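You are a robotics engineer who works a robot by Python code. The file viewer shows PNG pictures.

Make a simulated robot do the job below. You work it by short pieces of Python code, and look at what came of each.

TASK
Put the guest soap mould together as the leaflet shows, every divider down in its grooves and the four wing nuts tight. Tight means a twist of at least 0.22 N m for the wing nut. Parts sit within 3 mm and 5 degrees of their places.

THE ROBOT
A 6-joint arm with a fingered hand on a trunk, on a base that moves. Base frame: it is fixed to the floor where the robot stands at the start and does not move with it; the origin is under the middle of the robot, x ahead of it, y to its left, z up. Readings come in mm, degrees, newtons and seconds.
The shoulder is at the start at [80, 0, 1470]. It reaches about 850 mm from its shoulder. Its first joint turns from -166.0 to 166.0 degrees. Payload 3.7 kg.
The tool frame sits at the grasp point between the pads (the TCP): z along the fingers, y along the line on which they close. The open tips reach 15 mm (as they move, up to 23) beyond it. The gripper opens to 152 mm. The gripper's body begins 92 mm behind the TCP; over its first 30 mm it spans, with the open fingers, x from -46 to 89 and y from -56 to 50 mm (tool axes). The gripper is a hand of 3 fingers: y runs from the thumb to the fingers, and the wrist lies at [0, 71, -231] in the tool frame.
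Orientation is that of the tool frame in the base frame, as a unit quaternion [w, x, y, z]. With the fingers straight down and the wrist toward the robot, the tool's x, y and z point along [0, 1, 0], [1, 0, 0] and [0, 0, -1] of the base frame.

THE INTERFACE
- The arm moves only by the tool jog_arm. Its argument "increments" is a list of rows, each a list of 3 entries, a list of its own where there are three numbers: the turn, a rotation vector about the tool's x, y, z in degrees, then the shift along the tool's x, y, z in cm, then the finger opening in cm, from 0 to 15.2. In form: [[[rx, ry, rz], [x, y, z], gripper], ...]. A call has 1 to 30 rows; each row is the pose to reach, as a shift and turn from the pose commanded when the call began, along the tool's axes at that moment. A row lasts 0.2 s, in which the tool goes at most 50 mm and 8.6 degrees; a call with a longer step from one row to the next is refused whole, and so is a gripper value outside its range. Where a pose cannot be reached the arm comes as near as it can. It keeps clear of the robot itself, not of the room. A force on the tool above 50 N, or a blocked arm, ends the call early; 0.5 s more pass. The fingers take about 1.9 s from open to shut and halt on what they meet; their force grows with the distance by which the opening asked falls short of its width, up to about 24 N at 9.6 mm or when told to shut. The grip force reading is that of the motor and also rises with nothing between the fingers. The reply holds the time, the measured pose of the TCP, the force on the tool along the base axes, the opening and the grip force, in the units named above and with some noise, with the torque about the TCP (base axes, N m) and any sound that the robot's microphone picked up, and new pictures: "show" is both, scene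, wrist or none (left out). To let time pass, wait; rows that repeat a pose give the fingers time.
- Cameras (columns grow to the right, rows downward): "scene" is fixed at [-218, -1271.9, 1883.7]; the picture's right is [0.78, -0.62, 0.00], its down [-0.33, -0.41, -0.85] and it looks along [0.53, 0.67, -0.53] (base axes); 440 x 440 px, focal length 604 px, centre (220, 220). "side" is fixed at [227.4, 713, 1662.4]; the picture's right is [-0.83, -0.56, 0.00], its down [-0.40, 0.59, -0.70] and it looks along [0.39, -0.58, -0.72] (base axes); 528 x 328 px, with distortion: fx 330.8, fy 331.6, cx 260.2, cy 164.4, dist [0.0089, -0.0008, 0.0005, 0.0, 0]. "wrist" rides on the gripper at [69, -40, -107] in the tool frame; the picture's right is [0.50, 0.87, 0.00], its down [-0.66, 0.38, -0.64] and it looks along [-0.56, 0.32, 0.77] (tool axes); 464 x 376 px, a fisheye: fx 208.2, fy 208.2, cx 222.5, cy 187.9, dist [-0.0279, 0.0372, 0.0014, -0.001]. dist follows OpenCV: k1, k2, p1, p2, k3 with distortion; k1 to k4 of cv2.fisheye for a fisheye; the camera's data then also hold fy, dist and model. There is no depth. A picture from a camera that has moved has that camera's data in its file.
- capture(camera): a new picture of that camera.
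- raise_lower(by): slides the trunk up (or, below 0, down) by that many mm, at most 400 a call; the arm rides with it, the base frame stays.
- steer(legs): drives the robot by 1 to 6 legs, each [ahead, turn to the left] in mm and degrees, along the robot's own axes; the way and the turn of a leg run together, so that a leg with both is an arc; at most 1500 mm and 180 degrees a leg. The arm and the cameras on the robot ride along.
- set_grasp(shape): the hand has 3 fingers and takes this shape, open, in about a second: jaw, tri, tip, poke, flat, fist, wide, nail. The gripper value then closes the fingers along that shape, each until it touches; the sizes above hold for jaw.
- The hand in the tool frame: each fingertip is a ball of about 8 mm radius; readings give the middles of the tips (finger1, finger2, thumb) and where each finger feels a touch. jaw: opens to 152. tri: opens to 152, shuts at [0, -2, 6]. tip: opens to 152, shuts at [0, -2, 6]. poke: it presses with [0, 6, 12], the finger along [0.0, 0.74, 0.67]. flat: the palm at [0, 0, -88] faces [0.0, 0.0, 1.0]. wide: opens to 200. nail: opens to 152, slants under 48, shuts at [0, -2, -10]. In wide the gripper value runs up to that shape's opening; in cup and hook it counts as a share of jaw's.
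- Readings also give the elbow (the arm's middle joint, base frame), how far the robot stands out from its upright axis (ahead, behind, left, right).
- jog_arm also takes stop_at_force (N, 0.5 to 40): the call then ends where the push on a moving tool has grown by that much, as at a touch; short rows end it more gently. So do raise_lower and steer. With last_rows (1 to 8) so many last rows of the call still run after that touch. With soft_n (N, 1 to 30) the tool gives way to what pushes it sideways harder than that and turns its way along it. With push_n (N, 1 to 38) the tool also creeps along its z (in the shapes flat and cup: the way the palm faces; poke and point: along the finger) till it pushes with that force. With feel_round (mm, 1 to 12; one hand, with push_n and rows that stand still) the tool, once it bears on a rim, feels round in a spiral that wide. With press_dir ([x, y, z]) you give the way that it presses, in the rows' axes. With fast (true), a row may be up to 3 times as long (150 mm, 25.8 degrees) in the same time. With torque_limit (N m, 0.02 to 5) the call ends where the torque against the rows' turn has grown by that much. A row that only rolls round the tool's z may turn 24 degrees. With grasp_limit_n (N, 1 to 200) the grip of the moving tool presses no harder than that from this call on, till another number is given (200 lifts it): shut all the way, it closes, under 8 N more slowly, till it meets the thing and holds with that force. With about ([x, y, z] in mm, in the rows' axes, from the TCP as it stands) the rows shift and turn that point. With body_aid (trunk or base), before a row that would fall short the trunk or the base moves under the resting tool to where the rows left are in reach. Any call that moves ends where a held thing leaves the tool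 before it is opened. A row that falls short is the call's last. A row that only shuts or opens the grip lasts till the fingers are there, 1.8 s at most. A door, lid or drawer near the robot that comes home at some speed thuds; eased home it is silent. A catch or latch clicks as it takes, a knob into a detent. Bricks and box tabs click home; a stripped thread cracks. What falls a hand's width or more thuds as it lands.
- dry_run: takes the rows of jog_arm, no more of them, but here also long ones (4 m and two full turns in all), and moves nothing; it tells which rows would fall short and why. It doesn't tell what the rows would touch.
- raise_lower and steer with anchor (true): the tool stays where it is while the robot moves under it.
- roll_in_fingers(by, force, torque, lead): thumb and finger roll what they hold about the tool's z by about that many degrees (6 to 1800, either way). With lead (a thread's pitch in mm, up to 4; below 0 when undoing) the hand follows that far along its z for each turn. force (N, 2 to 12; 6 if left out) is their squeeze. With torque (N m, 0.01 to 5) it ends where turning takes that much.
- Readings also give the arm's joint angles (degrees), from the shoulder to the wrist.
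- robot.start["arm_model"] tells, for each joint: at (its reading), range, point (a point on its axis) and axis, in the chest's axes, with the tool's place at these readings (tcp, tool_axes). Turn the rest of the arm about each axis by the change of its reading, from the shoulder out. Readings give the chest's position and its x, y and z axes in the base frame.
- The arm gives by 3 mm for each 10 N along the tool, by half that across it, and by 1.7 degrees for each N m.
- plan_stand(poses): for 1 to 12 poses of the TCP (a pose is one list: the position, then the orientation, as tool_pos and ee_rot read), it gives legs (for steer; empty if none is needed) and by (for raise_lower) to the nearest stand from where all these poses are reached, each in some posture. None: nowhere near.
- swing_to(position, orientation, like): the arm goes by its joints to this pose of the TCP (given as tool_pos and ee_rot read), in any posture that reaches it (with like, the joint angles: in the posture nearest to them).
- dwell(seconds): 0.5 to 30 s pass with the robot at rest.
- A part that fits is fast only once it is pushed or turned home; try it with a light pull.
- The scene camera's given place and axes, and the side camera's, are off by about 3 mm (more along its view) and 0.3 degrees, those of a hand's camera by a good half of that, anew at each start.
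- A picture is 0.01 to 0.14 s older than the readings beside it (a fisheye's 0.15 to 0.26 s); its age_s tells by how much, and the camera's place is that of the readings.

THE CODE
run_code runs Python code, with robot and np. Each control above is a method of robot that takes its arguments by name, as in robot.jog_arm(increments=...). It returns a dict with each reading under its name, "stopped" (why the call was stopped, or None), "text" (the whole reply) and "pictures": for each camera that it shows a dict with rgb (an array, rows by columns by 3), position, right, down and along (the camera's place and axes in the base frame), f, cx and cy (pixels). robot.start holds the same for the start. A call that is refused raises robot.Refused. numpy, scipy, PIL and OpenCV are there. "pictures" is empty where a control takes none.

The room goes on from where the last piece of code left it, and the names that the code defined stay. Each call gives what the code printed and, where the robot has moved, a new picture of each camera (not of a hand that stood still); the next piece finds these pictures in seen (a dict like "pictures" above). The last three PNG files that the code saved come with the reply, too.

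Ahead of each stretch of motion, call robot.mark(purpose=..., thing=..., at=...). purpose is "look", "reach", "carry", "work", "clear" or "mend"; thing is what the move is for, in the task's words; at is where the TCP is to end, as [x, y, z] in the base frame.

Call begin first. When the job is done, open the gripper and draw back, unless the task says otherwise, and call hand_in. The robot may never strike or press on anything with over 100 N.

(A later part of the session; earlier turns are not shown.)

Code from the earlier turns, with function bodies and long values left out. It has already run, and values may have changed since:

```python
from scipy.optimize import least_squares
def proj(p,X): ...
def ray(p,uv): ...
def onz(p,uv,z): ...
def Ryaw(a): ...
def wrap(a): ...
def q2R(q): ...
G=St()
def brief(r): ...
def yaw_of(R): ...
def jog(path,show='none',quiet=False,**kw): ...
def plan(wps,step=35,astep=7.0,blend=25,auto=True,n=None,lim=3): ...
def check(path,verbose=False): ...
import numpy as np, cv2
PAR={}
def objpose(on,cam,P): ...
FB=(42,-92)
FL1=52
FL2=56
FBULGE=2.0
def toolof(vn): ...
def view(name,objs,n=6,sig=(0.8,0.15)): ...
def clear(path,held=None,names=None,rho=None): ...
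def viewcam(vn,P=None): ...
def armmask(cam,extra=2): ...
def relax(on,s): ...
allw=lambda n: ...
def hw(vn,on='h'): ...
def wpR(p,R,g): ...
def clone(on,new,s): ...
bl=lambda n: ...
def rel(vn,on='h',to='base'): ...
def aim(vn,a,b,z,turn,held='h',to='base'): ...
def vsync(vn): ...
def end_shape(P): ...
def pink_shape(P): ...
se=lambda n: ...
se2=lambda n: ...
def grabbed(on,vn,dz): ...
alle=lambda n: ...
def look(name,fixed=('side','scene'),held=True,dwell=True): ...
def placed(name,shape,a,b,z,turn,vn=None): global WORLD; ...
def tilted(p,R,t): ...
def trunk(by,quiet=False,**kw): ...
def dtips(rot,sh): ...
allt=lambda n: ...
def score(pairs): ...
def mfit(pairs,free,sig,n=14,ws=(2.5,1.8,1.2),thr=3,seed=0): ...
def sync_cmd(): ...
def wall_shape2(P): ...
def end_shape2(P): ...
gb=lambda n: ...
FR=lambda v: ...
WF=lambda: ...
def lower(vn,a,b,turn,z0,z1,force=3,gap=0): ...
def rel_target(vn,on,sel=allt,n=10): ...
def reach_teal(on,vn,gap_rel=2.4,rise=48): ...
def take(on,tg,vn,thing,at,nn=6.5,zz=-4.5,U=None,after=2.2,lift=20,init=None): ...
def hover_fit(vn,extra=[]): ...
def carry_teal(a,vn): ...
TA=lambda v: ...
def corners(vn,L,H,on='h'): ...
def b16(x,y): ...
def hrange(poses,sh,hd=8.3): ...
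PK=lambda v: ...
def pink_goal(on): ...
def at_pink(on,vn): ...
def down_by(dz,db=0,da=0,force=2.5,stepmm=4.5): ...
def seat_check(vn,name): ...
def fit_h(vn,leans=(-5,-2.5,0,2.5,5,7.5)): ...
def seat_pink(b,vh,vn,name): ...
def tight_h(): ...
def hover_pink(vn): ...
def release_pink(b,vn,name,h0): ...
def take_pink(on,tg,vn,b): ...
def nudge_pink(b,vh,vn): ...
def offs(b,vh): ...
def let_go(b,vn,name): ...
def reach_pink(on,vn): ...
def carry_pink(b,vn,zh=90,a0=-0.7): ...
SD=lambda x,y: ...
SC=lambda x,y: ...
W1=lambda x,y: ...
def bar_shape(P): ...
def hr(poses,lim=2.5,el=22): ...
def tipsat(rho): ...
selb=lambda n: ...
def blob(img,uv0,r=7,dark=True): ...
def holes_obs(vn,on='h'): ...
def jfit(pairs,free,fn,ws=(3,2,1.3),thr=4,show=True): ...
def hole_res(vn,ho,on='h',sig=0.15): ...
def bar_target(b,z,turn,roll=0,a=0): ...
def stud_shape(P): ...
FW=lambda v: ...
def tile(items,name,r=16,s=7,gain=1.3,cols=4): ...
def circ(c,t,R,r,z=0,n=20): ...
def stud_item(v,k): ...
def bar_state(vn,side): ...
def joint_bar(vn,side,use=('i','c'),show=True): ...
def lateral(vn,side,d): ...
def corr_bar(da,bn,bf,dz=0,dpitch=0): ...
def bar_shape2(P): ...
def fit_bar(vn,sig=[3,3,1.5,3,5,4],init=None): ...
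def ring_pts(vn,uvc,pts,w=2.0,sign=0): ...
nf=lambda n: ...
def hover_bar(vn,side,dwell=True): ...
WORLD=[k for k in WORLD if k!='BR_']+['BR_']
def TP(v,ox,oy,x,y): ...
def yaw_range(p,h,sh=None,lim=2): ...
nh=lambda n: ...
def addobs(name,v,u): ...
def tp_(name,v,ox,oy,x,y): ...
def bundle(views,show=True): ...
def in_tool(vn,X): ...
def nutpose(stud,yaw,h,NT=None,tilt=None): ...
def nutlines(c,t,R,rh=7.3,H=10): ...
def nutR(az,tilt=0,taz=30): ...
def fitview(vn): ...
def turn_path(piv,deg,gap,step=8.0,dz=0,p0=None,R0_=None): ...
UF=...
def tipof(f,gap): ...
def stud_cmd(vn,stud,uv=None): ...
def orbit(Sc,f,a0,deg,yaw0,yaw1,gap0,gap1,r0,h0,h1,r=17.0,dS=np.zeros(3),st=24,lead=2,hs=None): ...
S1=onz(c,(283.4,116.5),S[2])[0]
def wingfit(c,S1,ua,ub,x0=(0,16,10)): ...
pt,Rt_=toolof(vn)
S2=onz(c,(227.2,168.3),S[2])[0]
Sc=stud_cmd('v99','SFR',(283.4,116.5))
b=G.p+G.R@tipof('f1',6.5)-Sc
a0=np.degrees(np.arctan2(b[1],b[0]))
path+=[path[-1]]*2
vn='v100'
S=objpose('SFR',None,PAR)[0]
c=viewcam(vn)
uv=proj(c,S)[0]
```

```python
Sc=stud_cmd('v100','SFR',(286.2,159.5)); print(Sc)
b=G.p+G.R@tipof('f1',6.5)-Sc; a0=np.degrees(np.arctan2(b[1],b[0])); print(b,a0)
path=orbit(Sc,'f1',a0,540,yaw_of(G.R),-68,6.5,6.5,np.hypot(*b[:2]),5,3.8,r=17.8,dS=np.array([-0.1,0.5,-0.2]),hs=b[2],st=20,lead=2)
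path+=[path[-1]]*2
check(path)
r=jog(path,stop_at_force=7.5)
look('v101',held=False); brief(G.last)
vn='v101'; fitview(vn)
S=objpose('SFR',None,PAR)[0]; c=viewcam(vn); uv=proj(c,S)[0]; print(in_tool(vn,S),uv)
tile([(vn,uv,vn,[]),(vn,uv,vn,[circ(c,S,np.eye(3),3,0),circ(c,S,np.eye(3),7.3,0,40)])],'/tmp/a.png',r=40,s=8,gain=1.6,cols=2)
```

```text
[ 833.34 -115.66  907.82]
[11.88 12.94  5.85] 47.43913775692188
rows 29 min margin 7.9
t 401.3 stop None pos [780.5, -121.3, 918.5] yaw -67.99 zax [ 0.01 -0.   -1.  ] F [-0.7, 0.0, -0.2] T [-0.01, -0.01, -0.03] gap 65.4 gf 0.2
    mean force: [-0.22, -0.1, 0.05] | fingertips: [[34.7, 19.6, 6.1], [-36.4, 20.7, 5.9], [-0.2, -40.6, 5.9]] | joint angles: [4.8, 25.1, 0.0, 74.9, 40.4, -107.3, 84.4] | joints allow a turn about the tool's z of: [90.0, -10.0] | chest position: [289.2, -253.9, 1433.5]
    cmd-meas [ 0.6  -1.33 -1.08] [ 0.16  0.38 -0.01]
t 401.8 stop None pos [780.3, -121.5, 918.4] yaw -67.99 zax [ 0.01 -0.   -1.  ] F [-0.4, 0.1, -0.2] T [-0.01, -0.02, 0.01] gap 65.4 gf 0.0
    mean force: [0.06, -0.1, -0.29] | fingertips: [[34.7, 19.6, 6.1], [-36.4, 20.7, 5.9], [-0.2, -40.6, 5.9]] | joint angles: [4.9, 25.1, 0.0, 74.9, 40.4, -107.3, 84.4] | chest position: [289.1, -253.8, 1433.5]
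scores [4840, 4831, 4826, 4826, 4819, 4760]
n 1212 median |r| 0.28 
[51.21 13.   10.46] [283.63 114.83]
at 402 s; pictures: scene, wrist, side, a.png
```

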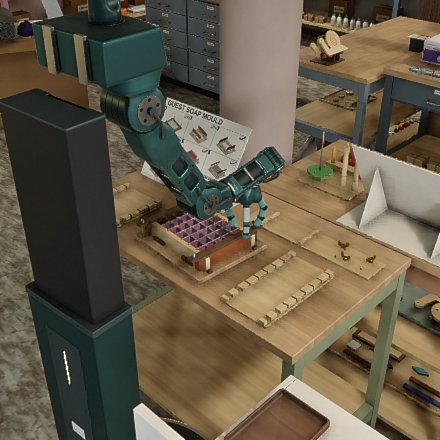

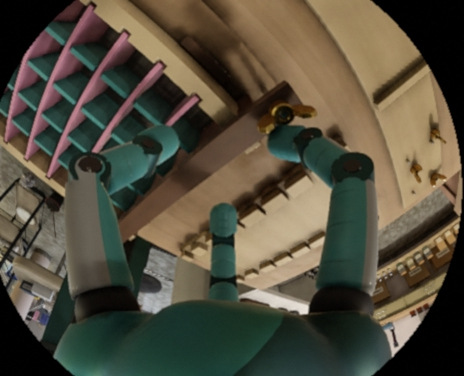

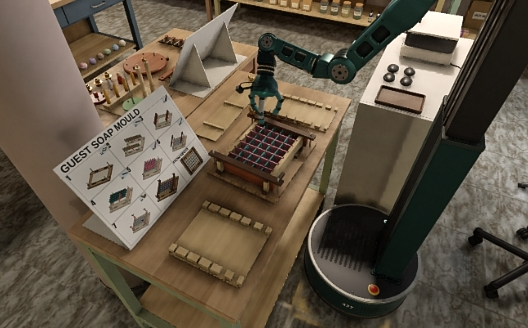

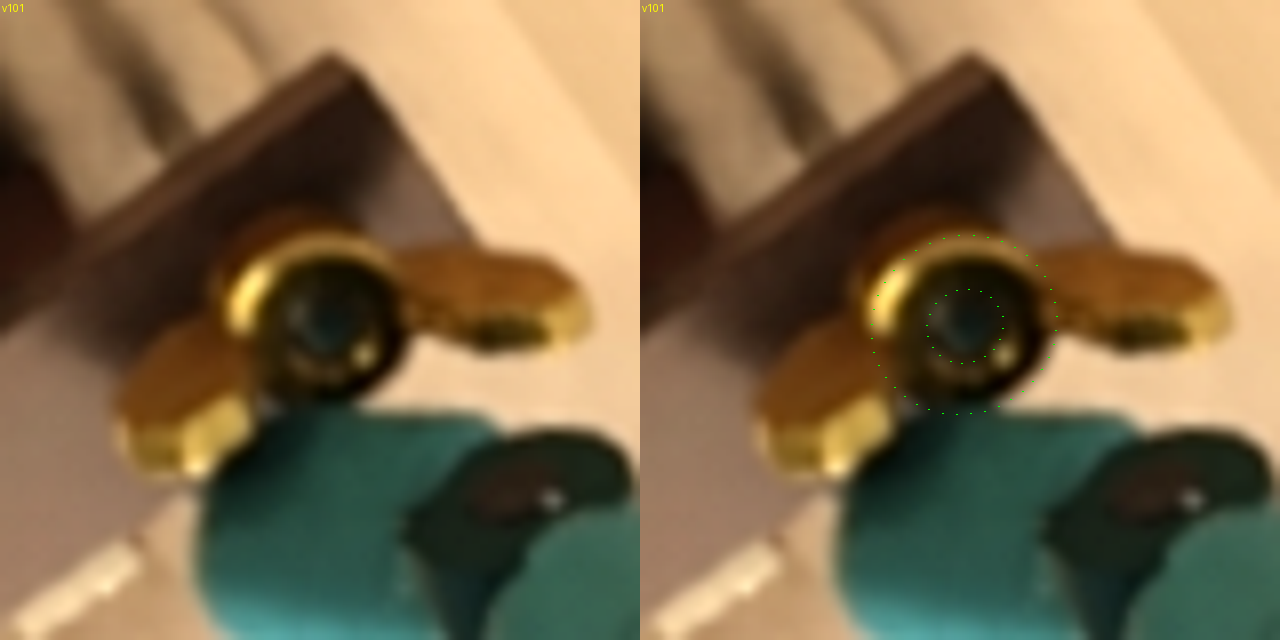

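```python
vn='v101'; c=viewcam(vn); S=objpose('SFR',None,PAR)[0]
S1=onz(c,(284,113.7),S[2])[0]; print('stud',S1,S1-S)
print('tips',wingfit(c,S1,(314.5,114.5),(263,131)))
pt,Rt_=toolof(vn); b=pt+Rt_@np.array([34.7,19.6,6.1])-S1; print('ball',b,np.hypot(*b[:2]),np.degrees(np.arctan2(b[1],b[0])))
view('v101b',WORLD,n=16)
tile([('v99',(283,116),'v99',[]),('v101b',(284,114),'v101',[])],'/tmp/a.png',r=20,s=16,gain=2.2,cols=2)
```

```text
stud [ 832.63 -114.11  908.14] [0.57 0.5  0.  ]
tips (array([344.5,  15.5,  13. ]), array([ 1.02, -0.66,  0.86, -0.77]))
ball [-13.46 -12.81   4.2 ] 18.580684686424664 -136.4132561332007
at 402 s; pictures: a.png
```

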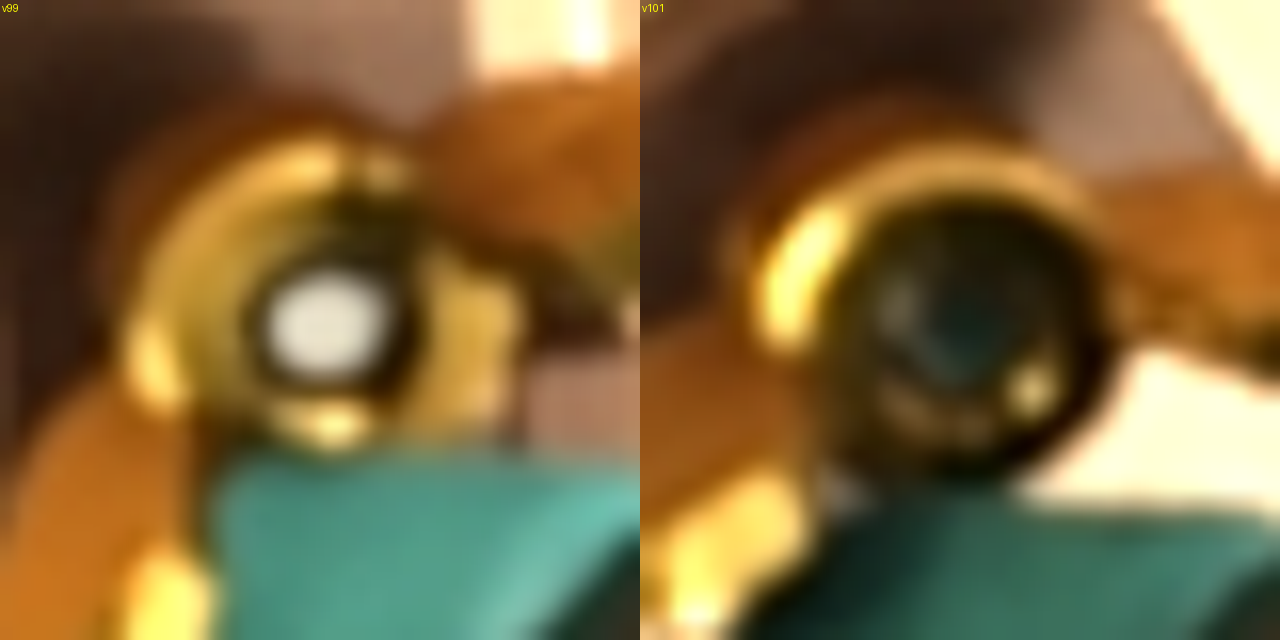

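```python
Sc=stud_cmd('v101','SFR',(284,113.7)); print(Sc)
def grip_pose(Sc,yaw,lone,zt=2.5,off=2.0):
    R=Ryaw(yaw); return Sc-R@(UF[lone]*off+[0,0,zt]),R
pg,Rg=grip_pose(Sc,-45.5,'f2',zt=3.5)
path=plan([(G.p+[0,0,24],-66,6.5),(pg+[-4,0,31],-50,4.6),(pg,-45.5,3.8)],blend=9,step=14,auto=False)
check(path,True); clear(path)
```

```text
[ 834.02 -115.    906.95]
[ 781. -123.  924.] -67 tilt 0 6.5 [   5.   26.   75.   41. -108.   84.]
[ 782. -122.  937.] -66 tilt 0 6.5 [   5.   26.   76.   41. -111.   85.]
[ 793. -120.  941.] -62 tilt 0 6.0 [   5.   29.   72.   40. -112.   81.]
[ 806. -118.  941.] -58 tilt 0 5.6 [   4.   33.   66.   39. -113.   76.]
[ 819. -115.  941.] -54 tilt 0 5.1 [   4.   37.   58.   38. -112.   71.]
[ 830. -113.  937.] -50 tilt 0 4.5 [   4.   41.   50.   35. -111.   65.]
[ 833. -113.  925.] -48 tilt 0 4.2 [   4.   43.   42.   34. -108.   60.]
[ 834. -113.  915.] -46 tilt 0 3.9 [   3.   45.   37.   33. -105.   56.]
[ 835. -113.  910.] -46 tilt 0 3.8 [   3.   46.   33.   32. -104.   55.]
rows 9 min margin 2.5
3:stud/h 7:stud/h 14:stud/h 16:stud/h 17:stud/h 21:stud/h 14:stud/h 8:BR_/h 5:BR_/h
at 402 s; pictures: none, as the robot has not moved
```

```python
robot.mark(purpose='reach',thing='first wing nut',at=[float(x) for x in pg])
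r=jog(path)
look('v102',held=False); brief(G.last)
vn='v102'; fitview(vn)
S=objpose('SFR',None,PAR)[0]; c=viewcam(vn); uv=proj(c,S)[0]; print(in_tool(vn,S),uv)
tile([('v98',(227,168),'v98',[]),(vn,uv,vn,[])],'/tmp/a.png',r=36,s=9,gain=1.8,cols=2)
```

```text
t 404.0 stop None pos [834.3, -113.9, 911.8] yaw -45.69 zax [-0.  0. -1.] F [-0.4, -0.4, 0.6] T [0.0, -0.03, 0.0] gap 37.9 gf 0.0
    fingertips: [[21.2, 11.7, 4.4], [-20.8, 12.3, 4.9], [0.0, -25.2, 5.9]] | joint angles: [3.3, 45.4, 0.0, 35.5, 32.5, -104.8, 55.5] | joints allow a turn about the tool's z of: [110.0, -10.0] | chest position: [289.2, -253.8, 1433.5]
    cmd-meas [ 0.26  0.83 -1.35] [-0.21 -0.09  0.19]
t 404.5 stop None pos [834.2, -113.9, 911.8] yaw -45.69 zax [-0.  0. -1.] F [0.9, 0.7, 0.3] T [0.02, -0.03, 0.0] gap 39.0 gf 0.0
    mean force: [-0.06, -0.06, 0.01] | fingertips: [[24.4, 14.3, 5.4], [-23.9, 14.0, 6.3], [0.0, -28.3, 5.9]] | joint angles: [3.3, 45.4, 0.0, 35.6, 32.5, -104.8, 55.5] | chest position: [289.2, -253.8, 1433.5]
scores [4838, 4833, 4833, 4818, 4784, 3823]
n 1078 median |r| 0.36 
[-1.43  0.47  3.46] [221.66 174.04]
at 404 s; pictures: scene, wrist, side, a.png
```

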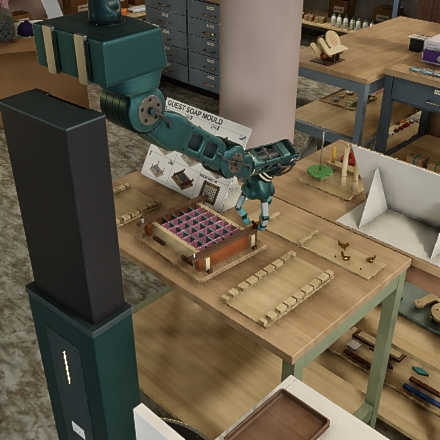

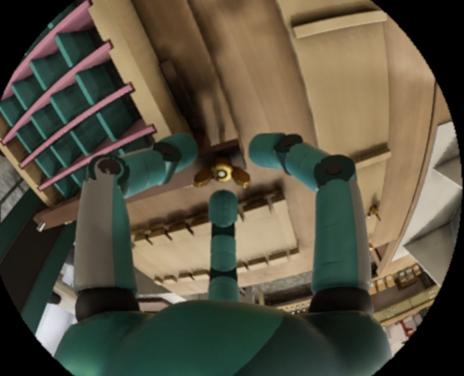

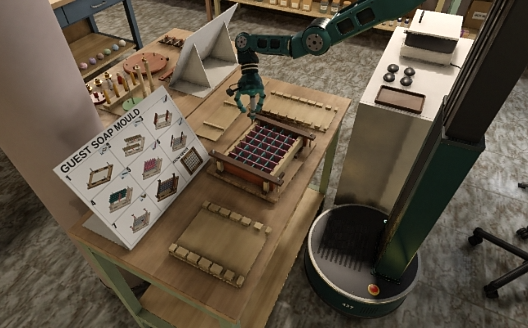

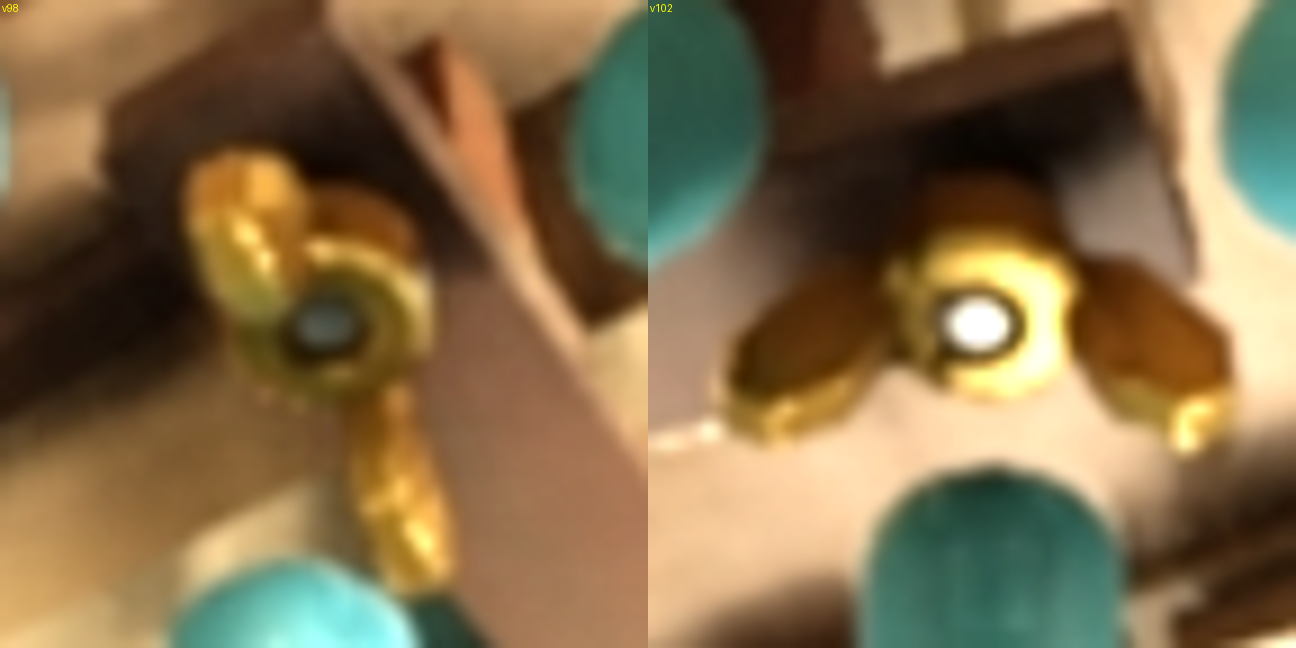

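```python
def tq_stud(r,piv):
    R=q2R(r['ee_rot']); F=np.array(r.get('mean force',r['wrist_force'])); d=R@piv
    return r['ft_torque'][2]-np.cross(d/1000,np.array(r['wrist_force']))[2]
piv=np.array([-1.5,0.7,3.5])
p0=G.p+[0,0,0]
path=[(p0,G.R.copy(),0.8)]*3+turn_path(piv,-106,0.8,step=6,dz=-0.3)
check(path)
robot.mark(purpose='work',thing='first wing nut',at=[float(x) for x in path[-1][0]])
r=jog(path,torque_limit=0.25)
print(tq_stud(r,piv))
look('v103',held=False); brief(G.last); print(tq_stud(G.last,piv))
tile([('v102',(222,174),'v102',[]),('v103',(222,174),'v103',[])],'/tmp/a.png',r=36,s=9,gain=1.8,cols=2)
```

```text
rows 22 min margin 10.0
t 409.8 stop None pos [834.1, -116.6, 911.7] yaw -151.69 zax [ 0.  0. -1.] F [-1.8, -0.9, 0.1] T [-0.04, 0.02, 0.06] gap 10.8 gf 6.9
    fingertips: [[11.8, 6.7, 5.9], [-13.6, 8.2, 5.4], [0.2, -11.3, 4.9]] | touch: [[6.4, 7.3, 6.0], [-7.8, 5.9, 5.7], [0.0, -5.7, 4.1]] | joint angles: [-0.9, 20.2, 0.0, 81.2, 11.5, -62.8, 162.4] | joints allow a turn about the tool's z of: [0.0, -120.0] | chest position: [288.3, -253.4, 1432.7]
    cmd-meas [ 1.21  0.99 -1.55] [-0.04  0.16  0.19]
0.0570298381702449
t 410.3 stop None pos [834.1, -116.7, 911.4] yaw -151.59 zax [ 0.  0. -1.] F [-2.0, 0.3, 1.1] T [-0.02, -0.01, 0.04] gap 11.7 gf 9.0
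    mean force: [-1.91, -0.91, 0.23] | fingertips: [[11.2, 7.4, 5.7], [-13.6, 8.2, 5.4], [0.2, -11.3, 4.9]] | touch: [[5.6, 7.0, 6.3], [-7.6, 5.4, 6.4], [-0.3, -5.7, 4.4]] | joint angles: [-0.9, 20.2, 0.0, 81.1, 11.6, -62.8, 162.2] | chest position: [288.4, -253.1, 1432.6]
0.03841292392397798
at 410 s; pictures: scene, wrist, side, a.png
```

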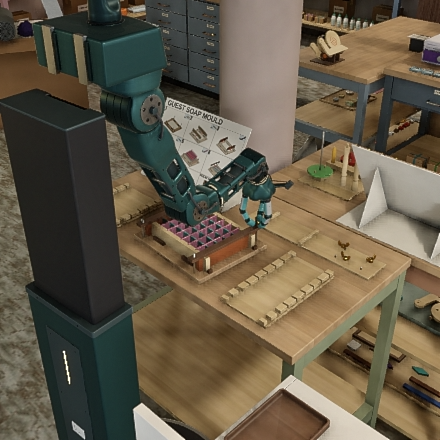

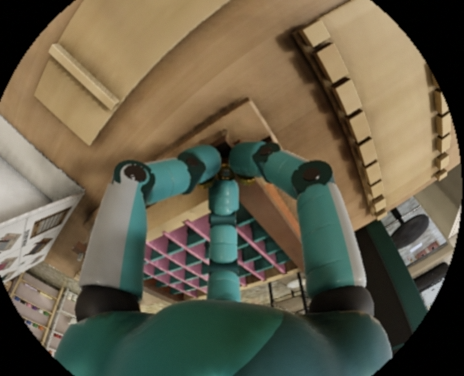

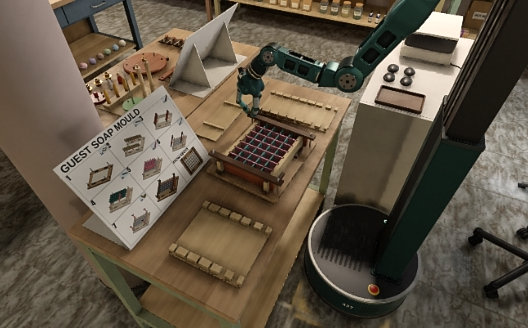

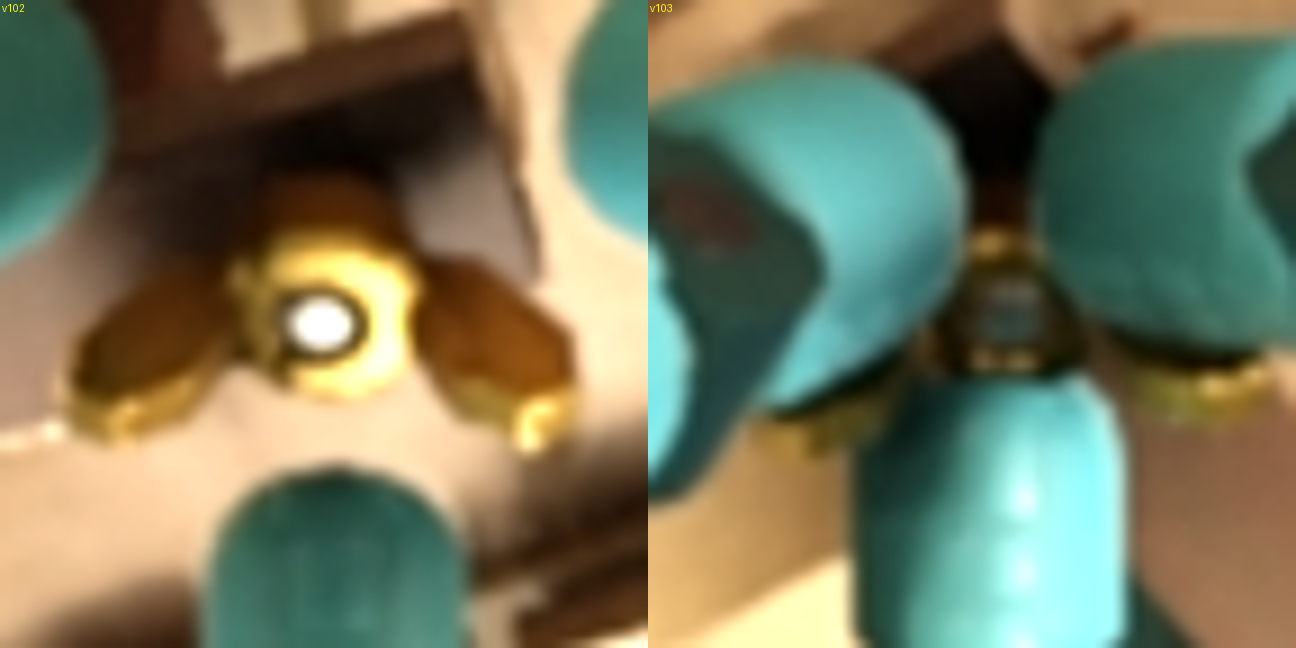

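```python
vn='v103'; fitview(vn); S=objpose('SFR',None,PAR)[0]; c=viewcam(vn); print(in_tool(vn,S),proj(c,S))
Sc=stud_cmd('v103','SFR',(225.8,172.8)); print(Sc)
def spin_from_grip(Sc,f,deg,yaw1,h0=4.0,h1=3.0,dS=np.zeros(3),r=17.8,g=6.0):
    y0=yaw_of(G.R); R=Ryaw(y0); b=G.p+G.R@tipof(f,1.0)-Sc; a0=np.degrees(np.arctan2(b[1],b[0]))
    pre=[]
    for k,(gg,rr,da,hh) in enumerate(((2.0,17.0,0,0.3),(3.4,r,8,0.7),(4.8,r,22,1.0))):
        a=np.radians(a0-da); pre.append((Sc+[rr*np.cos(a),rr*np.sin(a),b[2]+(h0-b[2])*hh]-R@tipof(f,gg),R,gg))
    n=int(np.ceil(deg/22)); rest_=[]
    for i in range(1,n+1):
        s=i/n; a=np.radians(a0-22-deg*s); sy=min(1,i/max(1,min(n,int(np.ceil(abs(yaw1-y0)/5.5)))))
        Ri=Ryaw(y0+(yaw1-y0)*sy); gg=min(g,4.8+1.2*i)
        rest_.append((Sc+dS*sy+[r*np.cos(a),r*np.sin(a),h0+(h1-h0)*s]-Ri@tipof(f,gg),Ri,gg))
    return pre,rest_
pre,orb=spin_from_grip(Sc,'f2',590,-66,h0=3.5,h1=2.8,dS=np.array([0.2,1.3,-0.8]))
check(pre+orb,True); clear(pre+orb)
```

```text
scores [2430, 2427, 2427, 2425, 2423, 2420]
n 663 median |r| 0.41 
[-0.99  2.91  2.17] [[225.26 176.26]]
[ 834.46 -117.85  907.98]
[ 837. -116.  912.] -152 tilt 0 2.0 [ -0.  21.  80.  12. -63. 162.]
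[ 844. -117.  915.] -152 tilt 0 3.4 [ -0.  22.  79.  12. -63. 161.]
[ 854. -119.  917.] -152 tilt 0 4.8 [  0.  24.  77.  12. -62. 161.]
[ 867. -117.  917.] -146 tilt 0 6.0 [  1.  27.  72.  17. -62. 154.]
[ 875. -114.  917.] -141 tilt 0 6.0 [  2.  29.  68.  21. -62. 147.]
[ 882. -114.  917.] -135 tilt 0 6.0 [  3.  31.  64.  25. -63. 140.]
[ 887. -116.  917.] -130 tilt 0 6.0 [  4.  33.  60.  28. -64. 133.]
[ 890. -118.  917.] -125 tilt 0 6.0 [  4.  35.  57.  31. -66. 126.]
[ 890. -121.  917.] -119 tilt 0 6.0 [  5.  36.  55.  34. -69. 120.]
[ 887. -124.  917.] -114 tilt 0 6.0 [  6.  37.  54.  36. -72. 114.]
[ 881. -125.  917.] -109 tilt 0 6.0 [  6.  37.  54.  37. -75. 109.]
[ 874. -124.  917.] -103 tilt 0 6.0 [  6.  36.  54.  38. -79. 105.]
[ 866. -120.  917.] -98 tilt 0 6.0 [  6.  36.  55.  39. -82. 101.]
[ 858. -114.  917.] -93 tilt 0 6.0 [  6.  36.  55.  40. -85.  98.]
[ 852. -106.  917.] -87 tilt 0 6.0 [  5.  36.  55.  40. -88.  94.]
[847. -97. 916.] -82 tilt 0 6.0 [  4.  37.  53.  40. -90.  90.]
[845. -88. 916.] -77 tilt 0 6.0 [  2.  39.  50.  40. -92.  86.]
[845. -79. 916.] -71 tilt 0 6.0 [  1.  41.  46.  40. -93.  82.]
[846. -72. 916.] -66 tilt 0 6.0 [  0.  44.  39.  39. -93.  76.]
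[852. -69. 916.] -66 tilt 0 6.0 [  0.  47.  34.  39. -91.  74.]
[859. -68. 916.] -66 tilt 0 6.0 [  0.  50.  26.  39. -88.  72.]
[866. -70. 916.] -66 tilt 0 6.0 None
[871. -74. 916.] -66 tilt 0 6.0 None
[874. -80. 916.] -66 tilt 0 6.0 None
[875. -87. 916.] -66 tilt 0 6.0 None
[873. -94. 916.] -66 tilt 0 6.0 None
[869. -99. 916.] -66 tilt 0 6.0 None
[ 863. -103.  916.] -66 tilt 0 6.0 [  4.  49.  28.  38. -91.  70.]
[ 857. -104.  916.] -66 tilt 0 6.0 [  4.  46.  35.  38. -94.  72.]
[ 850. -102.  916.] -66 tilt 0 6.0 [  4.  43.  40.  38. -96.  74.]
rows 30 min margin -99.0
-3:stud/h 0:stud/h 0:stud/h 1:stud/h 1:stud/h 2:stud/h 2:stud/h 4:stud/h 4:stud/h 4:stud/h 5:stud/h 6:stud/h 6:stud/h 4:stud/h 3:stud/h 2:stud/h 3:stud/h 1:stud/h 0:stud/h 1:stud/h 2:stud/h 1:stud/h 1:stud/h 3:stud/h 5:stud/h 5:stud/h 5:stud/h 5:stud/h 6:stud/h 5:stud/h
at 410 s; pictures: none, as the robot has not moved
```

```python
def spin_from_grip(Sc,f,deg,yaw1,h0=4.0,h1=3.0,dS=np.zeros(3),r=17.8,g=6.0,das=(-8,-14,-4),st=22,ystep=5.5):
    y0=yaw_of(G.R); R=Ryaw(y0); b=G.p+G.R@tipof(f,1.0)-Sc; a0=np.degrees(np.arctan2(b[1],b[0]))
    pre=[]
    for gg,rr,da,hh in zip((2.0,3.4,4.8),(17.0,r,r),das,(0.3,0.7,1.0)):
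        a=np.radians(a0-da); pre.append((Sc+[rr*np.cos(a),rr*np.sin(a),b[2]+(h0-b[2])*hh]-R@tipof(f,gg),R,gg))
    n=int(np.ceil(deg/st)); rest_=[]
    for i in range(1,n+1):
        s=i/n; a=np.radians(a0-das[-1]-deg*s); sy=min(1,i/max(1,min(n,int(np.ceil(abs(yaw1-y0)/ystep)))))
        Ri=Ryaw(y0+(yaw1-y0)*sy); gg=min(g,4.8+1.2*i)
        rest_.append((Sc+dS*sy+[r*np.cos(a),r*np.sin(a),h0+(h1-h0)*s]-Ri@tipof(f,gg),Ri,gg))
    return pre,rest_
pre,orb=spin_from_grip(Sc,'f1',590,-68,h0=3.5,h1=2.8,dS=np.array([-0.4,2.0,-0.8]))
m=check(pre+orb); clear(pre+orb)
if m>3:
    jog(pre)
    r=jog(orb,stop_at_force=6.5)
    look('v104',held=False); brief(G.last)
    vn='v104'; fitview(vn)
    S=objpose('SFR',None,PAR)[0]; c=viewcam(vn); uv=proj(c,S)[0]; print(in_tool(vn,S),uv)
    tile([(vn,uv,vn,[]),(vn,uv,vn,[circ(c,S,np.eye(3),3,0),circ(c,S,np.eye(3),7.3,0,40)])],'/tmp/a.png',r=40,s=8,gain=1.6,cols=2)
```

```text
rows 30 min margin 8.2
-3:stud/h 1:stud/h 7:stud/h 7:stud/h 5:stud/h 3:stud/h 3:stud/h 3:stud/h 0:stud/h 0:stud/h 0:stud/h 2:stud/h 2:stud/h 3:stud/h 4:stud/h 6:stud/h 5:stud/h 5:stud/h 5:stud/h 5:stud/h 4:stud/h 2:stud/h 1:stud/h 1:stud/h 0:stud/h 0:stud/h 1:stud/h 3:stud/h 3:stud/h 3:stud/h
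t 411.4 stop None pos [838.7, -105.2, 918.6] yaw -151.59 zax [ 0. -0. -1.] F [0.3, 0.1, 0.3] T [0.02, 0.0, 0.04] gap 37.9 gf 0.2
    fingertips: [[24.0, 13.8, 6.7], [-24.4, 13.2, 5.6], [0.2, -26.3, 5.8]] | joint angles: [-2.4, 21.2, 0.0, 81.1, 10.4, -63.5, 164.1] | joints allow a turn about the tool's z of: [0.0, -120.0] | chest position: [288.8, -252.9, 1432.6]
    cmd-meas [-1.32  1.66 -1.12] [0.02 0.26 0.09]
t 418.9 stop stopped in row 23: the force on the tool changed by as much as was asked; the commanded pose now lies on the row's line, as far along as the tool got pos [778.3, -107.0, 917.3] yaw -68.21 zax [ 0.01  0.   -1.  ] F [0.6, -0.3, -0.5] T [-0.01, 0.01, -0.03] gap 59.1 gf 0.1
    fingertips: [[32.6, 18.8, 7.1], [-32.7, 18.4, 6.1], [-0.1, -39.6, 5.7]] | joint angles: [2.9, 25.2, 0.0, 74.3, 40.5, -105.6, 85.7] | joints allow a turn about the tool's z of: [80.0, -20.0] | chest position: [288.8, -253.0, 1432.9] | stopped in row 23: the force on the tool changed by as much as was asked; the commanded pose now lies on the row's line, as far along as the tool got
    cmd-meas [0. 0. 0.] [0. 0. 0.]
t 419.4 stop None pos [778.1, -107.3, 916.9] yaw -68.10 zax [ 0.  0. -1.] F [0.6, 0.3, 0.0] T [-0.02, -0.04, 0.01] gap 59.9 gf 0.0
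    mean force: [-0.1, 0.27, 0.2] | fingertips: [[33.3, 19.4, 6.9], [-32.7, 18.4, 6.1], [-0.1, -39.6, 5.7]] | joint angles: [3.0, 25.1, 0.0, 74.5, 40.5, -105.7, 85.7] | chest position: [288.7, -253.0, 1432.9]
scores [5430, 5429, 5429, 5428, 5421, 3339]
n 1347 median |r| 0.26 
[47.   27.09  8.43] [297.43 133.  ]
at 419 s; pictures: scene, wrist, side, a.png
```

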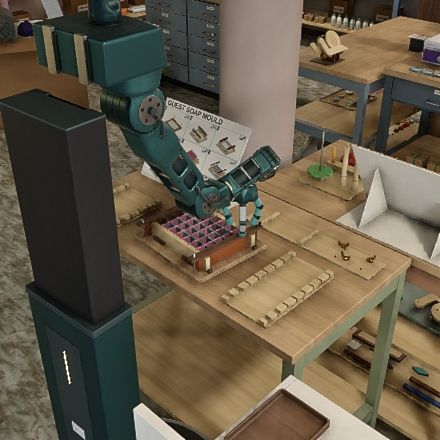

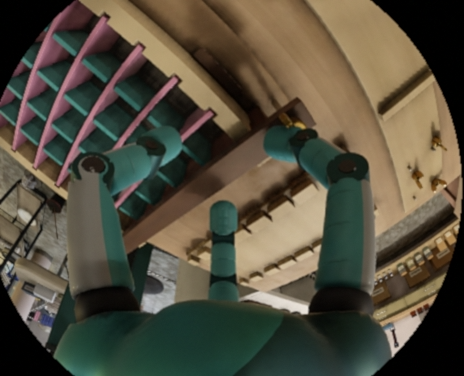

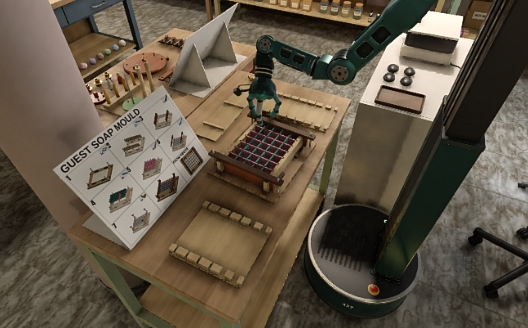

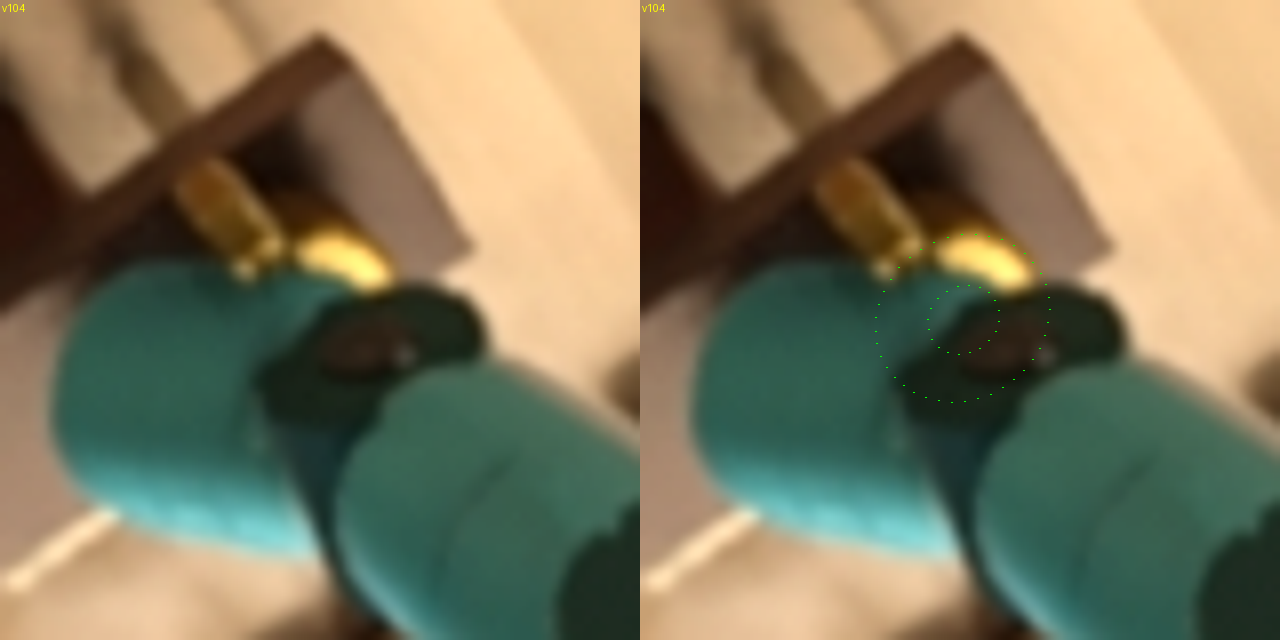

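```python
c=viewcam('v102'); S=objpose('SFR',None,PAR)[0]; S1=onz(c,(221.7,174.0),S[2])[0]
d=np.array([np.cos(np.radians(-15.5)),np.sin(np.radians(-15.5)),0]); nrm=np.cross([0,0,1],d); 
if nrm@(c['position']-S1)<0: nrm=-nrm
def onplane(c,uv,P0,n): r_=ray(c,uv)[0]; return c['position']+r_*((P0-c['position'])@n)/(r_@n)
for X,Y in [(1075,300),(1085,262),(1125,258),(1228,335),(1230,375),(1185,398),(1110,380),(1075,340),(885,300),(850,265),(800,280),(728,365),(735,395),(775,402),(850,370),(885,330)]:
    P=onplane(c,(185+(X-648)/9,138+Y/9),S1+2*nrm,nrm)-S1; print((X,Y),round(P@d,1),round(P[2],1))
c=viewcam('v104'); S1=S+[0.4,0,0]
P=onz(c,(288.5,125),S[2]+9)[0]-S1; print('wing',P,np.degrees(np.arctan2(P[1],P[0])))
pt,Rt_=toolof('v104'); b=pt+Rt_@np.array([33.3,19.4,6.9])-S1; print('ball',b,np.hypot(*b[:2]),np.degrees(np.arctan2(b[1],b[0])))
for i in range(19,25): bb=orb[i][0]+orb[i][1]@tipof('f1',6)-Sc; print(i+1,orb[i][0].round(1),np.degrees(np.arctan2(bb[1],bb[0])).round())
print(FB,FL1,FL2)
```

```text
(1075, 300) 6.9 -0.1
(1085, 262) 7.9 -5.0
(1125, 258) 10.9 -5.5
(1228, 335) 17.5 4.2
(1230, 375) 17.2 8.8
(1185, 398) 13.9 11.3
(1110, 380) 8.9 9.3
(1075, 340) 6.7 4.7
(885, 300) -6.7 -0.3
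(850, 265) -9.4 -4.8
(800, 280) -13.0 -2.9
(728, 365) -17.2 7.3
(735, 395) -16.4 10.7
(775, 402) -13.6 11.5
(850, 370) -8.8 8.0
(885, 330) -6.5 3.4
wing [-2.9  12.85  9.  ] 102.71335706444745
ball [-15.99   2.02   1.4 ] 16.11717931912169 172.8167861337213
20 [ 779.7 -116.6  916.2] -167.0
21 [ 778.6 -109.9  916.1] 172.0
22 [ 780.2 -103.3  916.1] 151.0
23 [784.  -97.8 916.1] 131.0
24 [789.7 -94.1 916.1] 111.0
25 [796.3 -92.8 916. ] 92.0
(42, -92) 52 56
at 419 s; pictures: none, as the robot has not moved
```

```python
from matplotlib.path import Path as MP
WP=np.array([(6.6,-5),(11,-5.3),(17.4,5),(17,9.5),(13.8,11.4),(8.9,8.7),(6.6,4)])
```

```text
Traceback (most recent call last):
  File "code207", line 2, in <module>
    from matplotlib.path import Path as MP
ModuleNotFoundError: No module named 'matplotlib'
at 419 s; pictures: none, as the robot has not moved
```

```python
WP=np.array([(6.6,-5),(11,-5.3),(17.4,5),(17,9.5),(13.8,11.4),(8.9,8.7),(6.6,4)],np.float32)
def dwing(P,az):
    d=np.array([np.cos(np.radians(az)),np.sin(np.radians(az))]); r=P[:,:2]@d; t=np.abs(P[:,0]*-d[1]+P[:,1]*d[0])
    dp=np.array([max(0,-cv2.pointPolygonTest(WP,(float(a),float(b)),True)) for a,b in zip(r,P[:,2])])
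    return np.hypot(dp,np.maximum(0,t-2))
def lean(rho):
    b=np.array(FB); d=np.array([rho,6])-b; D=np.linalg.norm(d); a=np.arctan2(d[0],d[1])+np.arccos(np.clip((FL1**2+D*D-FL2**2)/(2*FL1*D),-1,1))
    k=b+FL1*np.array([np.sin(a),np.cos(a)]); return np.degrees(np.arctan2(k[0]-rho,6-k[1]))+np.degrees(np.arctan2(FBULGE,30))
print(FBULGE,[ (g,round(lean(8+5*g))) for g in (1,4,6,8,10,11,12,13)])
def link(b,out_az,ln):
    s=np.linspace(0,22,12); u=np.array([np.cos(np.radians(out_az))*np.sin(np.radians(ln)),np.sin(np.radians(out_az))*np.sin(np.radians(ln)),np.cos(np.radians(ln))])
    return b+s[:,None]*u,8+np.minimum(s/8,1.5)
for g,r_,h,sh in ((6,16.1,1.4+3,0),(6,17.8,5,0),(11,17.8,5,1.0),(11,16,5,1.0),(11,19.5,5,1.0),(12,17.5,4,0.5)):
    ln=lean(8+5*g); out=[]
    for oa in range(0,360,45):
        b=np.array([r_,0,h])-sh*np.array([np.cos(np.radians(oa)),np.sin(np.radians(oa)),0]); P,rad=link(b,oa,ln)
        free=[a for a in range(0,180,3) if (dwing(P,-a)-rad).min()>0 and (dwing(P,180-a)-rad).min()>0]
        hub=(np.hypot(np.maximum(0,np.hypot(P[:,0],P[:,1])-7.6),np.maximum(0,P[:,2]))-rad).min()
        out.append('%s-%s(%.0f)'%((free[0],free[-1],hub) if free else ('X','X',hub)))
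    print(g,r_,h,out)
```

```text
2.0 [(1, 38), (4, 35), (6, 30), (8, 24), (10, 17), (11, 13), (12, 8), (13, 3)]
6 16.1 4.4 ['39-141(2)', '39-135(2)', '39-120(2)', '42-108(2)', '60-120(1)', '72-138(2)', '60-141(2)', '45-141(2)']
6 17.8 5 ['36-144(3)', '36-141(3)', '36-126(3)', '36-117(3)', '51-129(3)', '63-144(3)', '54-144(3)', '39-144(3)']
11 17.8 5 ['39-141(2)', '39-141(3)', '39-138(3)', '39-138(4)', '42-138(4)', '42-141(4)', '42-141(3)', '39-141(3)']
11 16 5 ['42-138(1)', '45-135(1)', '45-132(2)', '45-132(2)', '45-135(3)', '48-135(2)', '48-135(2)', '45-135(1)']
11 19.5 5 ['33-147(4)', '36-144(4)', '36-144(5)', '36-141(6)', '36-144(6)', '39-144(6)', '36-144(5)', '36-144(4)']
12 17.5 4 ['39-141(2)', '39-138(2)', '39-138(3)', '39-135(3)', '42-138(3)', '45-141(3)', '42-141(3)', '42-141(2)']
at 419 s; pictures: none, as the robot has not moved
```

```python
Sc=stud_cmd('v104','SFR')+[0.4,0,0]; print(Sc)
b=G.p+G.R@tipof('f1',6.0)-Sc; a0=np.degrees(np.arctan2(b[1],b[0])); print(b,a0)
def orbit2(Sc,f,deg,yaw1,g=11.5,r=17.6,h0=3,h1=2.2,dS=np.zeros(3),st=22,ystep=4.5,gstep=1.5,slow=0):
    g0=G.gap; y0=yaw_of(G.R); b=G.p+G.R@tipof(f,g0)-Sc; a0=np.degrees(np.arctan2(b[1],b[0])); r0=np.hypot(*b[:2])
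    n=int(np.ceil(deg/st))+slow; v=np.ones(n); v[:slow*2]=0.5; ss=np.cumsum(v)/v.sum(); out=[]
    ny=max(1,min(n,int(np.ceil(abs(yaw1-y0)/ystep))))
    for i,s in enumerate(ss,1):
        k=min(1,i/2); a=np.radians(a0-deg*s); sy=min(1,i/ny); gg=min(g,g0+gstep*i); R=Ryaw(y0+(yaw1-y0)*sy)
        rr=r0+(r-r0)*k; h=b[2]+(h0+(h1-h0)*s-b[2])*k
        sh=np.tan(np.radians(lean(8+5*gg)))*4*k
        out.append((Sc+dS*sy+[rr*np.cos(a),rr*np.sin(a),h]-R@(tipof(f,gg)+UF[f]*sh),R,gg))
    return out
for y1 in (-68,-75,-82):
    path=orbit2(Sc,'f1',560,y1,slow=2); print(y1,end=' '); check(path)
```

```text
[ 832.44 -114.7   909.18]
[-16.5    2.28   2.34] 172.11943064822054
-68 rows 28 min margin 6.1
-75 rows 28 min margin 10.7
-82 rows 28 min margin 11.0
at 419 s; pictures: none, as the robot has not moved
```

```python
path=orbit2(Sc,'f1',560,-68,slow=2); clear(path)
r=jog(path,stop_at_force=6.5)
look('v105',held=False); brief(G.last)
def shownut(vn,stud,r=40,s=8,gain=1.6):
    fitview(vn); S=objpose(stud,None,PAR)[0]; c=viewcam(vn); uv=proj(c,S)[0]; print('stud in tool',in_tool(vn,S),uv)
    tile([(vn,uv,vn+' %d %d'%(int(uv[0])-r,int(uv[1])-r),[]),(vn,uv,vn,[circ(c,S,np.eye(3),3,0),circ(c,S,np.eye(3),7.6,0,40)])],'/tmp/a.png',r=r,s=s,gain=gain,cols=2)
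shownut('v105','SFR')
```

```text
3:stud/h 4:stud/h 4:stud/h 4:stud/h 4:stud/h 5:stud/h 3:stud/h 3:stud/h 2:stud/h 3:stud/h 2:stud/h 2:stud/h 2:stud/h 3:stud/h 3:stud/h 3:stud/h 3:stud/h 4:stud/h 5:stud/h 4:stud/h 4:stud/h 4:stud/h 5:stud/h 3:stud/h 2:stud/h 2:stud/h 3:stud/h 2:stud/h
t 427.3 stop None pos [784.5, -112.6, 917.5] yaw -67.63 zax [-0.  0. -1.] F [1.3, 1.1, 0.0] T [0.02, -0.02, 0.11] gap 117.9 gf 0.0
    fingertips: [[62.1, 36.1, 6.3], [-56.9, 32.7, 6.2], [0.1, -66.6, 6.7]] | touch: [[55.8, 32.9, 5.2], -, -] | joint angles: [3.7, 26.4, 0.0, 72.4, 40.4, -106.2, 84.4] | joints allow a turn about the tool's z of: [90.0, -20.0] | chest position: [291.1, -254.1, 1433.1]
    cmd-meas [-2.1  -1.11 -0.12] [-0.11 -0.02 -0.37]
t 427.8 stop None pos [784.7, -112.3, 917.1] yaw -67.74 zax [ 0.  0. -1.] F [3.8, 1.0, 0.8] T [0.03, -0.01, 0.09] gap 118.2 gf 0.1
    mean force: [3.09, 0.58, -0.08] | fingertips: [[61.4, 34.5, 5.0], [-56.9, 32.7, 6.2], [0.1, -66.6, 6.7]] | touch: [[55.7, 32.9, 5.1], -, -] | joint angles: [3.7, 26.4, 0.0, 72.4, 40.3, -106.1, 84.5] | chest position: [291.4, -253.8, 1433.1]
scores [5045, 5044, 5039, 5030, 3058, 2110]
n 1255 median |r| 0.25 
stud in tool [43.82 20.81  8.68] [286.9  131.61]
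at 428 s; pictures: scene, wrist, side, a.png
```

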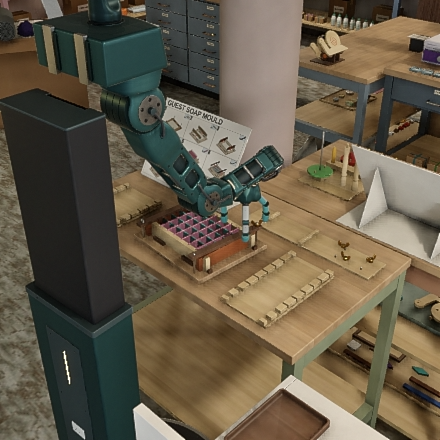

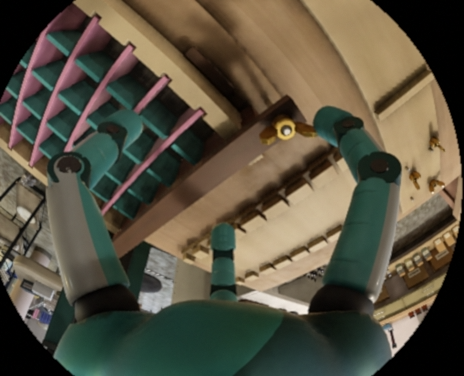

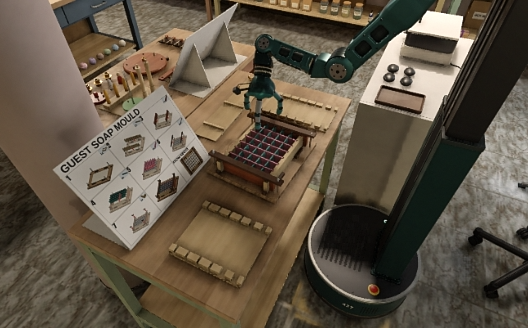

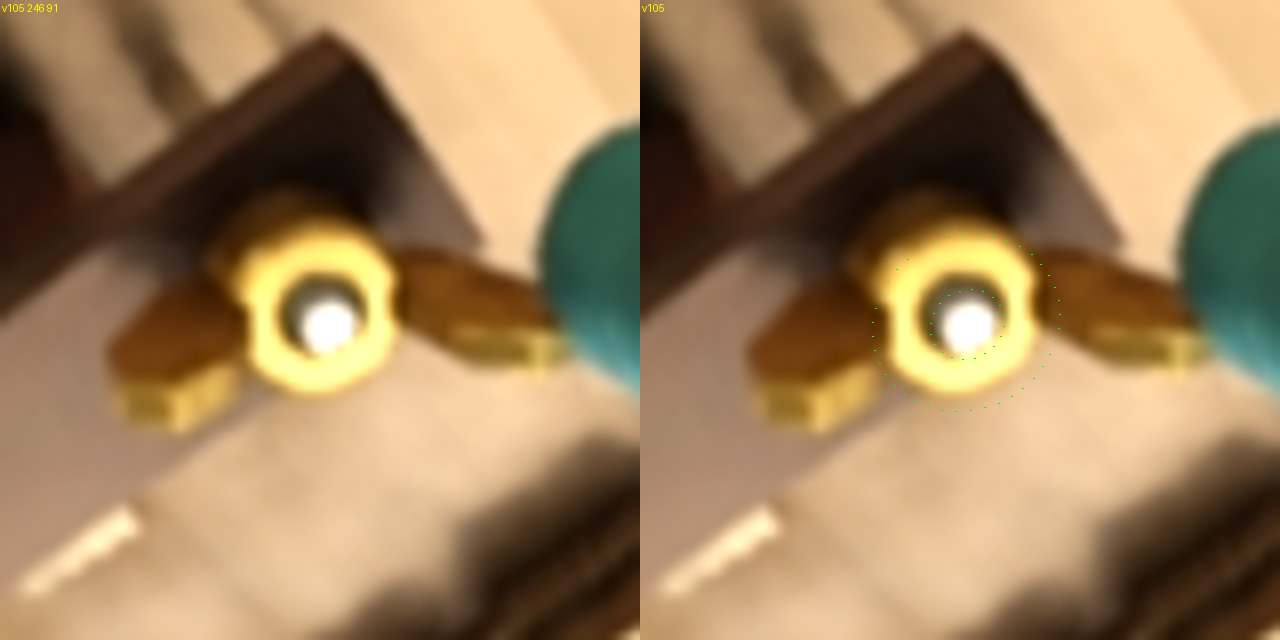

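```python
vn='v105'; c=viewcam(vn); S=objpose('SFR',None,PAR)[0]; S1=onz(c,(287.1,131.7),S[2])[0]; print(S1-S)
w=wingfit(c,S1,(313.5,134.8),(267.5,142.3)); print(w); waz=w[0][0]
def grip_opts(waz,lo,hi):
    o=[]
    for f,d in (('f1',60),('f2',-60),('th',180)):
        for s in(90,-90):
            y=wrap(waz+s-d)
            if lo<=y<=hi: o.append((round(float(y),1),f))
    return sorted(o,reverse=True)
op=grip_opts(waz,-130,-25); print(op)
Sc=stud_cmd(vn,'SFR',(287.1,131.7)); print(Sc)
y,f=op[0]; pg,Rg=grip_pose(Sc,y,f,zt=2.8)
def fingerpos(path,Sc):
    for p,R,g in path:
        o=[]
        for k in UF: b=p+R@tipof(k,g)-Sc; o.append('%s r%.0f az%.0f h%.0f'%(k,np.hypot(*b[:2]),np.degrees(np.arctan2(b[1],b[0])),b[2]))
        print(round(g,1),o)
path=plan([(G.p*0.4+pg*0.6+[2,0,2],yaw_of(G.R)*0.4+y*0.6,7.6),(pg,y,4.0)],blend=9,step=14,auto=False)
check(path); clear(path); fingerpos(path,Sc)
```

```text
[ 0.08 -0.12  0.  ]
(array([-24.5,  14.2,   9.1]), array([ 0.14, -0.07,  0.12, -0.09]))
[(-54.5, 'f2'), (-114.5, 'th')]
[ 830.9  -116.72  908.7 ]
rows 7 min margin 8.4
3:stud/h 5:stud/h 8:BR_/h 9:BR_/h 8:BR_/h 7:BR_/h 7:BR_/h
10.8 ['f1 r19 az-13 h2', 'f2 r93 az-150 h2', 'th r90 az139 h2']
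9.5 ['f1 r23 az-3 h2', 'f2 r77 az-145 h2', 'th r77 az137 h2']
8.2 ['f1 r27 az3 h1', 'f2 r61 az-140 h1', 'th r64 az135 h1']
6.8 ['f1 r29 az6 h0', 'f2 r48 az-134 h0', 'th r52 az133 h0']
5.5 ['f1 r29 az8 h-1', 'f2 r37 az-127 h-1', 'th r41 az129 h-1']
4.5 ['f1 r29 az9 h-3', 'f2 r29 az-119 h-3', 'th r33 az125 h-3']
4.0 ['f1 r29 az9 h-3', 'f2 r26 az-114 h-3', 'th r29 az122 h-3']
at 428 s; pictures: none, as the robot has not moved
```

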